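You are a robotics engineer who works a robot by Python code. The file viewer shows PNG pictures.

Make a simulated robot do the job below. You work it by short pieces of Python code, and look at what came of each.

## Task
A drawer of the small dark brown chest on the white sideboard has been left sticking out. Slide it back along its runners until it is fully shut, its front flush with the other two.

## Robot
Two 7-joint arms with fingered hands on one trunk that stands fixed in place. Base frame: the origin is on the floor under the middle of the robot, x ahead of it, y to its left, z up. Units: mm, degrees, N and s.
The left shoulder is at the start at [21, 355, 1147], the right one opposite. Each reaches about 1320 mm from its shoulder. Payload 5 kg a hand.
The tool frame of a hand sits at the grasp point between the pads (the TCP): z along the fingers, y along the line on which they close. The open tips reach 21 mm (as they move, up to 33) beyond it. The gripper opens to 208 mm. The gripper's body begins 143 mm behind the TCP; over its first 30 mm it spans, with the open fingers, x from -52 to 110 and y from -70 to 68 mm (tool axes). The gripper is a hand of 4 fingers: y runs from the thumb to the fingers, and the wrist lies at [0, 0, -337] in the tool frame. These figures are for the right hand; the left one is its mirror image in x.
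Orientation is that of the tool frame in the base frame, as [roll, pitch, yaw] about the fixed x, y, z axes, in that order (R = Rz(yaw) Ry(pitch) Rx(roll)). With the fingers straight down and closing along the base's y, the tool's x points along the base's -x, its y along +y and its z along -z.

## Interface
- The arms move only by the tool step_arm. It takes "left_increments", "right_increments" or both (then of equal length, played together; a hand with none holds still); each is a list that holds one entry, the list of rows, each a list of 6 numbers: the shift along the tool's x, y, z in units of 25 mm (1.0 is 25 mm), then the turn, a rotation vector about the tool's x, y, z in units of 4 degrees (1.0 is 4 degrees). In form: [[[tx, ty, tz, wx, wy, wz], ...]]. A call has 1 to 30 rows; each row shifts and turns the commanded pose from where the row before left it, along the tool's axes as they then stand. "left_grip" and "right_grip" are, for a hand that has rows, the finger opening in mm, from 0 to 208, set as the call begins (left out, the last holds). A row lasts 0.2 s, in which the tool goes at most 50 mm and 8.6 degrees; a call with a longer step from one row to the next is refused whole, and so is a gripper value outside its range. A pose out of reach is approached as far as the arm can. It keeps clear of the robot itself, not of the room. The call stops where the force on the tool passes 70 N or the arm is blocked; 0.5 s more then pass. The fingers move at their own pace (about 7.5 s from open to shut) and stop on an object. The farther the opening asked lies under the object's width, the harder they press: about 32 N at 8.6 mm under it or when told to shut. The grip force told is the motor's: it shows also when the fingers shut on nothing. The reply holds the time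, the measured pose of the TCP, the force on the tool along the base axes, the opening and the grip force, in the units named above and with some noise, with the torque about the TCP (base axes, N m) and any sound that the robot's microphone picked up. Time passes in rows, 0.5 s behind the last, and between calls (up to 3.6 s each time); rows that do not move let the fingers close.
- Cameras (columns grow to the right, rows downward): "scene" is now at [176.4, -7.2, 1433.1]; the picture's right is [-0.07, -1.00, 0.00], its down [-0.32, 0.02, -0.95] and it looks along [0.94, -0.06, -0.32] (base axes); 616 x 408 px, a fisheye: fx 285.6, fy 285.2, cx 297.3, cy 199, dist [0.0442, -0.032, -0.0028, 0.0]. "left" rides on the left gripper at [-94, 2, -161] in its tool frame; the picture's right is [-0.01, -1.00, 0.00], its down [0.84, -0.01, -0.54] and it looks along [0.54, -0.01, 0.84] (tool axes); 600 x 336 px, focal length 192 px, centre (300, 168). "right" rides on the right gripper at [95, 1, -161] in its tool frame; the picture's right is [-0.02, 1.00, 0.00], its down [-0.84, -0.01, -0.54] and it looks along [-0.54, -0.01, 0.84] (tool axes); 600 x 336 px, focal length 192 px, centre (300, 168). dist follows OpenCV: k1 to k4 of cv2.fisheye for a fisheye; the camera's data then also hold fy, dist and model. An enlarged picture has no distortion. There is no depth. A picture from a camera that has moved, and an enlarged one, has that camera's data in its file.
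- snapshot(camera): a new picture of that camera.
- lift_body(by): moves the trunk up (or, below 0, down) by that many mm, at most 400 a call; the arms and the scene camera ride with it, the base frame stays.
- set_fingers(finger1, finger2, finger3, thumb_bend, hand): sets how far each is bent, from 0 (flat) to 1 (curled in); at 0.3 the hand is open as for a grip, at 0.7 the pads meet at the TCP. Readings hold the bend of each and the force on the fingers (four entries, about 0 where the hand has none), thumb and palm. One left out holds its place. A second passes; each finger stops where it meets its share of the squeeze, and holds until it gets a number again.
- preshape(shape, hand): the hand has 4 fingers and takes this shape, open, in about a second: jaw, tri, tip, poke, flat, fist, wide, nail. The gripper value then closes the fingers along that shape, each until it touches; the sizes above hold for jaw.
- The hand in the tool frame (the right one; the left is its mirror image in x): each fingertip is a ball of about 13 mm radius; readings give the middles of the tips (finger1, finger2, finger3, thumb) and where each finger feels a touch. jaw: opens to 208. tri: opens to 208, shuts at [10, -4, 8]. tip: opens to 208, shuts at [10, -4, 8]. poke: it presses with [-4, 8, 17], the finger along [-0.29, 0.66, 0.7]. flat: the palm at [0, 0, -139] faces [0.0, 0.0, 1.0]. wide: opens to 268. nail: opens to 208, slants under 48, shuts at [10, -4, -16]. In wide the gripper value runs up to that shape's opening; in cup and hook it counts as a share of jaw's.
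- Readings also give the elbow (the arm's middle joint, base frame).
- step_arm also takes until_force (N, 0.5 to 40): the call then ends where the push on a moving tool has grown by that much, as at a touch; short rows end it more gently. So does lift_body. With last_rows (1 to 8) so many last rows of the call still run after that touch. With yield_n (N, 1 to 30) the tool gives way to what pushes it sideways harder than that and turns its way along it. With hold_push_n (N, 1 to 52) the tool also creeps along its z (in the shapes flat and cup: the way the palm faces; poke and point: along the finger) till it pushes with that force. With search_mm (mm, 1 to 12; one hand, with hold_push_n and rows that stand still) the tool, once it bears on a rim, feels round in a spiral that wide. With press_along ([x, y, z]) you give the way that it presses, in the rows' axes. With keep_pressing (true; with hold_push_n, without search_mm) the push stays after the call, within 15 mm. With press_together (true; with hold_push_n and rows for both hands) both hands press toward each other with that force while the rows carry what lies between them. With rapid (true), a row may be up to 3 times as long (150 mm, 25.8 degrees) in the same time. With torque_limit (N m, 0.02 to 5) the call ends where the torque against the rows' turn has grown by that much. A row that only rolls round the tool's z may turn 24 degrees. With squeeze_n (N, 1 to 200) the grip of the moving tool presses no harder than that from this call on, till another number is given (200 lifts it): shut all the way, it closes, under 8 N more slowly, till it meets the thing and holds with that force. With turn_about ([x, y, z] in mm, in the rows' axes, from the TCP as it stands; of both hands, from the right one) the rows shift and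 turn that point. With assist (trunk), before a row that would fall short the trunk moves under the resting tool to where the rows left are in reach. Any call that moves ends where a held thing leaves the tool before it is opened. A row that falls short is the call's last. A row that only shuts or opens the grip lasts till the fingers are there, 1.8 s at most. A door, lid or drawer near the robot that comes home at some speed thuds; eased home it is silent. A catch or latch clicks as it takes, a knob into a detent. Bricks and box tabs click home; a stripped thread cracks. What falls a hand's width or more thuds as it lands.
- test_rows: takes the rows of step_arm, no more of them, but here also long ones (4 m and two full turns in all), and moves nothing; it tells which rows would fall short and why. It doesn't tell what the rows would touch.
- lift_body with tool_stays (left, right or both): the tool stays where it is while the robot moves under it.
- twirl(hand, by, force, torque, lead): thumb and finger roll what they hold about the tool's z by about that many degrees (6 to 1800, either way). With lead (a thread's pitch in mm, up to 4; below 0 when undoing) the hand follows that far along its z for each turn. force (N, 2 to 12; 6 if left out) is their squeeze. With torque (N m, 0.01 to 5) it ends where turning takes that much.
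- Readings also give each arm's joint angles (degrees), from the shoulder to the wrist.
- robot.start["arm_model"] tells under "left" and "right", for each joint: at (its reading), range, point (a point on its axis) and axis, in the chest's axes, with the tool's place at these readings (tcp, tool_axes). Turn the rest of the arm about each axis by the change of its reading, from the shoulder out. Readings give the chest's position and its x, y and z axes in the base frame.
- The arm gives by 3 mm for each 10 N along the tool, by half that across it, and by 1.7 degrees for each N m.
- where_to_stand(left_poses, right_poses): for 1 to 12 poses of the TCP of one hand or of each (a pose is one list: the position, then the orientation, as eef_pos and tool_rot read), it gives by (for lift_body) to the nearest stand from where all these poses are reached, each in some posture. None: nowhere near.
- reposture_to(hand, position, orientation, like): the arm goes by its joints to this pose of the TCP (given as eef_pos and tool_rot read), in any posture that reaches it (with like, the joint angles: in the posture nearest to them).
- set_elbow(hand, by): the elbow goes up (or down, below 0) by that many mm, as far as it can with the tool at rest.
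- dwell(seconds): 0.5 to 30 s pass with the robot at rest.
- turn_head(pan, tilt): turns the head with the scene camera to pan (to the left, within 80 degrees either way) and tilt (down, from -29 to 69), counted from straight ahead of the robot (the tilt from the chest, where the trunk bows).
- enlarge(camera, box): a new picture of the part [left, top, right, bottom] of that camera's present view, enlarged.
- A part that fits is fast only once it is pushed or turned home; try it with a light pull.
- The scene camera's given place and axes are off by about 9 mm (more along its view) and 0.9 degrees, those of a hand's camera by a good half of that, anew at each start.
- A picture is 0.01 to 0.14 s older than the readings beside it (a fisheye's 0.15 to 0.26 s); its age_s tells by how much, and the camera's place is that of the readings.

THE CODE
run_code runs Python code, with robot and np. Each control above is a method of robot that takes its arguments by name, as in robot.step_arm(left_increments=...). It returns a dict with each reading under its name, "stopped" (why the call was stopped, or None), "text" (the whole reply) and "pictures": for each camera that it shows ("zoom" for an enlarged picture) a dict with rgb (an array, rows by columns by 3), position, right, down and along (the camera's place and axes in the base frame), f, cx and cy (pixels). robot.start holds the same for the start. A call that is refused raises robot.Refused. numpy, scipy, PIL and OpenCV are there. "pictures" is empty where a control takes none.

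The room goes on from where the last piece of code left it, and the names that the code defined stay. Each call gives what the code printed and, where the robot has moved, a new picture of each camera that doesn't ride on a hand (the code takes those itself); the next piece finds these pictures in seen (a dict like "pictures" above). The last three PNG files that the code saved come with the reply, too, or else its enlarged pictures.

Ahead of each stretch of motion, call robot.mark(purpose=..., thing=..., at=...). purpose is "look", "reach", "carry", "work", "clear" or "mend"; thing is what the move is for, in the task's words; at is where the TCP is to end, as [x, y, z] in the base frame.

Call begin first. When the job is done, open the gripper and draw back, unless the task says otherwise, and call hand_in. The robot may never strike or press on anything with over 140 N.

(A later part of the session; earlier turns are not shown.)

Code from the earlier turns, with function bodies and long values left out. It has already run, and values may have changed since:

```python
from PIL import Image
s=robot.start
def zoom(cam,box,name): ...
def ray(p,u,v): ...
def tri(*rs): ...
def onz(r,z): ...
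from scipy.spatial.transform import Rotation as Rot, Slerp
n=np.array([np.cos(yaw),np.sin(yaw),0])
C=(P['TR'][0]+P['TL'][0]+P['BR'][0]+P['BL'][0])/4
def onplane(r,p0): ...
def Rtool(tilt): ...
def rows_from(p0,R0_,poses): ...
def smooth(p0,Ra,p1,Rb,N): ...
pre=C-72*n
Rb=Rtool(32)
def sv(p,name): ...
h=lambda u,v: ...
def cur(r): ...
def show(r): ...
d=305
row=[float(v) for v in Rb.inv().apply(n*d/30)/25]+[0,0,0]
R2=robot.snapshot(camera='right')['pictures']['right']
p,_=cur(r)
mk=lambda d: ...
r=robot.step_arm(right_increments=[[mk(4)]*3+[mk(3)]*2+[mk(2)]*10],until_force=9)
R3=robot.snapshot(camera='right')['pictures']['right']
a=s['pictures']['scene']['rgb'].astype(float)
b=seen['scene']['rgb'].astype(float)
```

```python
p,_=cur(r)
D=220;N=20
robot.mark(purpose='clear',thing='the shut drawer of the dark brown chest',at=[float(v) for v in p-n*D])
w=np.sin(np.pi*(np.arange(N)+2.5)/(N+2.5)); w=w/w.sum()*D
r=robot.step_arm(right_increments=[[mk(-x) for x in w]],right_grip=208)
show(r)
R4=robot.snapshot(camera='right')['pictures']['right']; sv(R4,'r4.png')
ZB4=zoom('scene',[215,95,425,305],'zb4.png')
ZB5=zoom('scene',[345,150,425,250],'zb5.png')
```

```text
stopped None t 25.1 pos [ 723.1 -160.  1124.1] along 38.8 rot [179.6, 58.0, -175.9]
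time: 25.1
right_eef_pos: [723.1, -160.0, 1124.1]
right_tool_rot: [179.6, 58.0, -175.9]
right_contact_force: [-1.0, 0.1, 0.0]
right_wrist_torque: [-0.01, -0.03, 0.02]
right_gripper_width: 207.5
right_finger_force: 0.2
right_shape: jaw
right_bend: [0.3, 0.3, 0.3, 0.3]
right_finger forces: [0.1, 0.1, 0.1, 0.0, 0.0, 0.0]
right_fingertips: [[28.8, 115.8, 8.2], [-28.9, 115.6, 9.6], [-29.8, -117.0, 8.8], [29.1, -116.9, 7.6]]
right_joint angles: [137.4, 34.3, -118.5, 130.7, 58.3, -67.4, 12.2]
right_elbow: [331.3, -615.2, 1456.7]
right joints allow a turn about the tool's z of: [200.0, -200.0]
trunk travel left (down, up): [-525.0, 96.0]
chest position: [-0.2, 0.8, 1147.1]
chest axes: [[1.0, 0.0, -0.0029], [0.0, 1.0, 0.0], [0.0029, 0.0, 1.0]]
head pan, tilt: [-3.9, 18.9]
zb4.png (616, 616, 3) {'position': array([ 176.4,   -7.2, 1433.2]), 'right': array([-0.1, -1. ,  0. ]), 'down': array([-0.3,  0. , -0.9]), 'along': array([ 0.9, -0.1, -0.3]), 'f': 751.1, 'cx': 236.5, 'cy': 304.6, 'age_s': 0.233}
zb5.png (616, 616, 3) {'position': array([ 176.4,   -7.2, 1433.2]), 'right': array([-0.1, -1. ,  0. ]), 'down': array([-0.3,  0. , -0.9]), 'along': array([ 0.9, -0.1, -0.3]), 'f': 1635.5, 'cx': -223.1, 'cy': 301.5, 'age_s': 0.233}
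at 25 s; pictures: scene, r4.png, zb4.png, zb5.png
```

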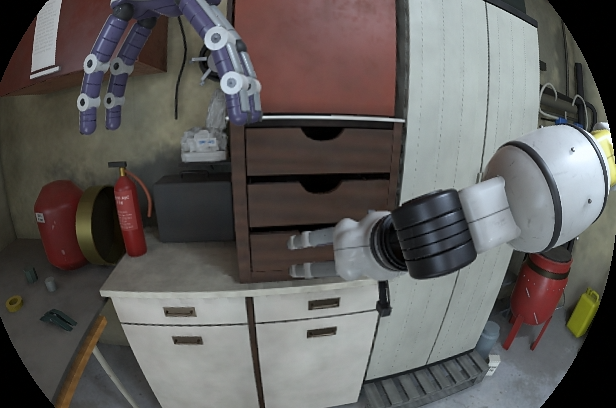

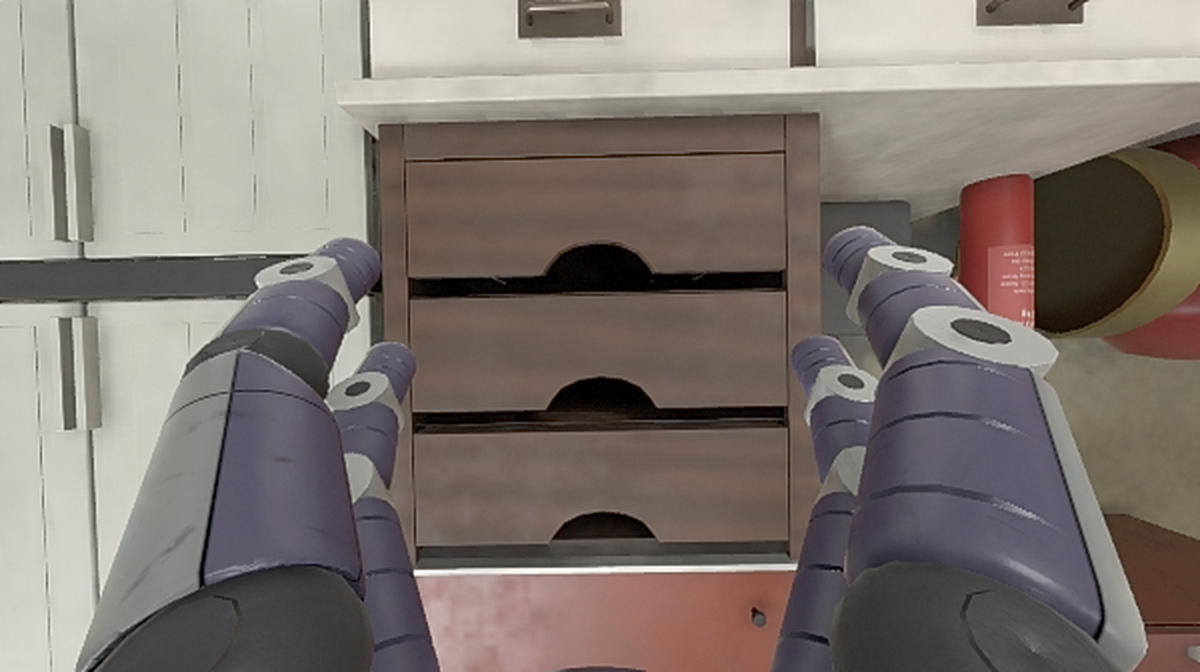

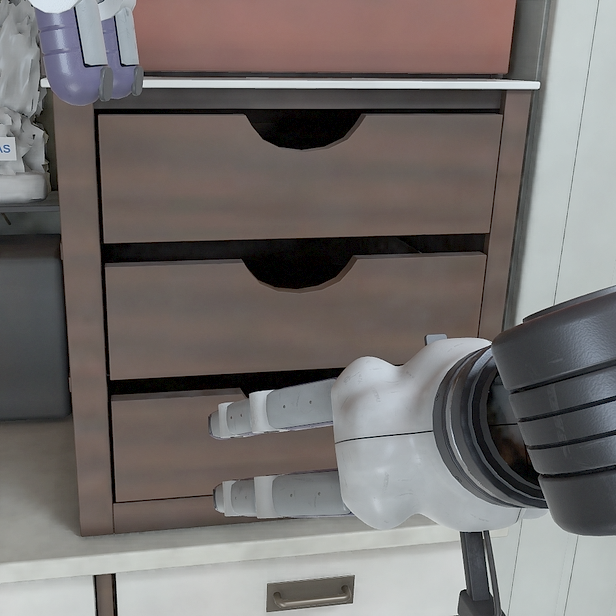

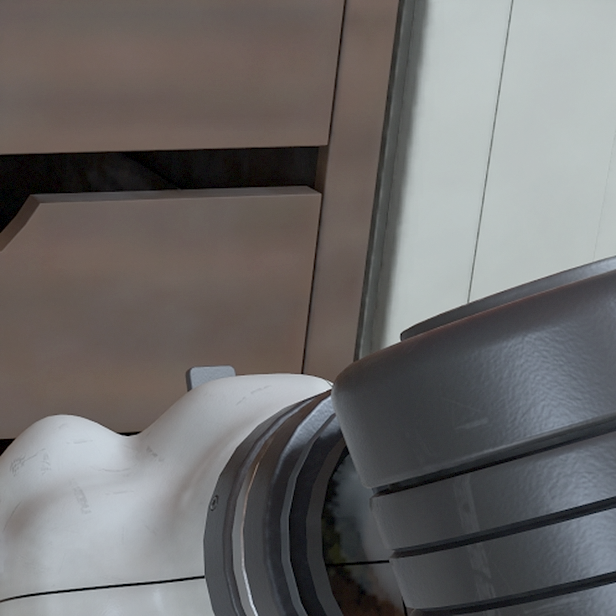

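Request:
hand_in()

```text
Handed in.
```

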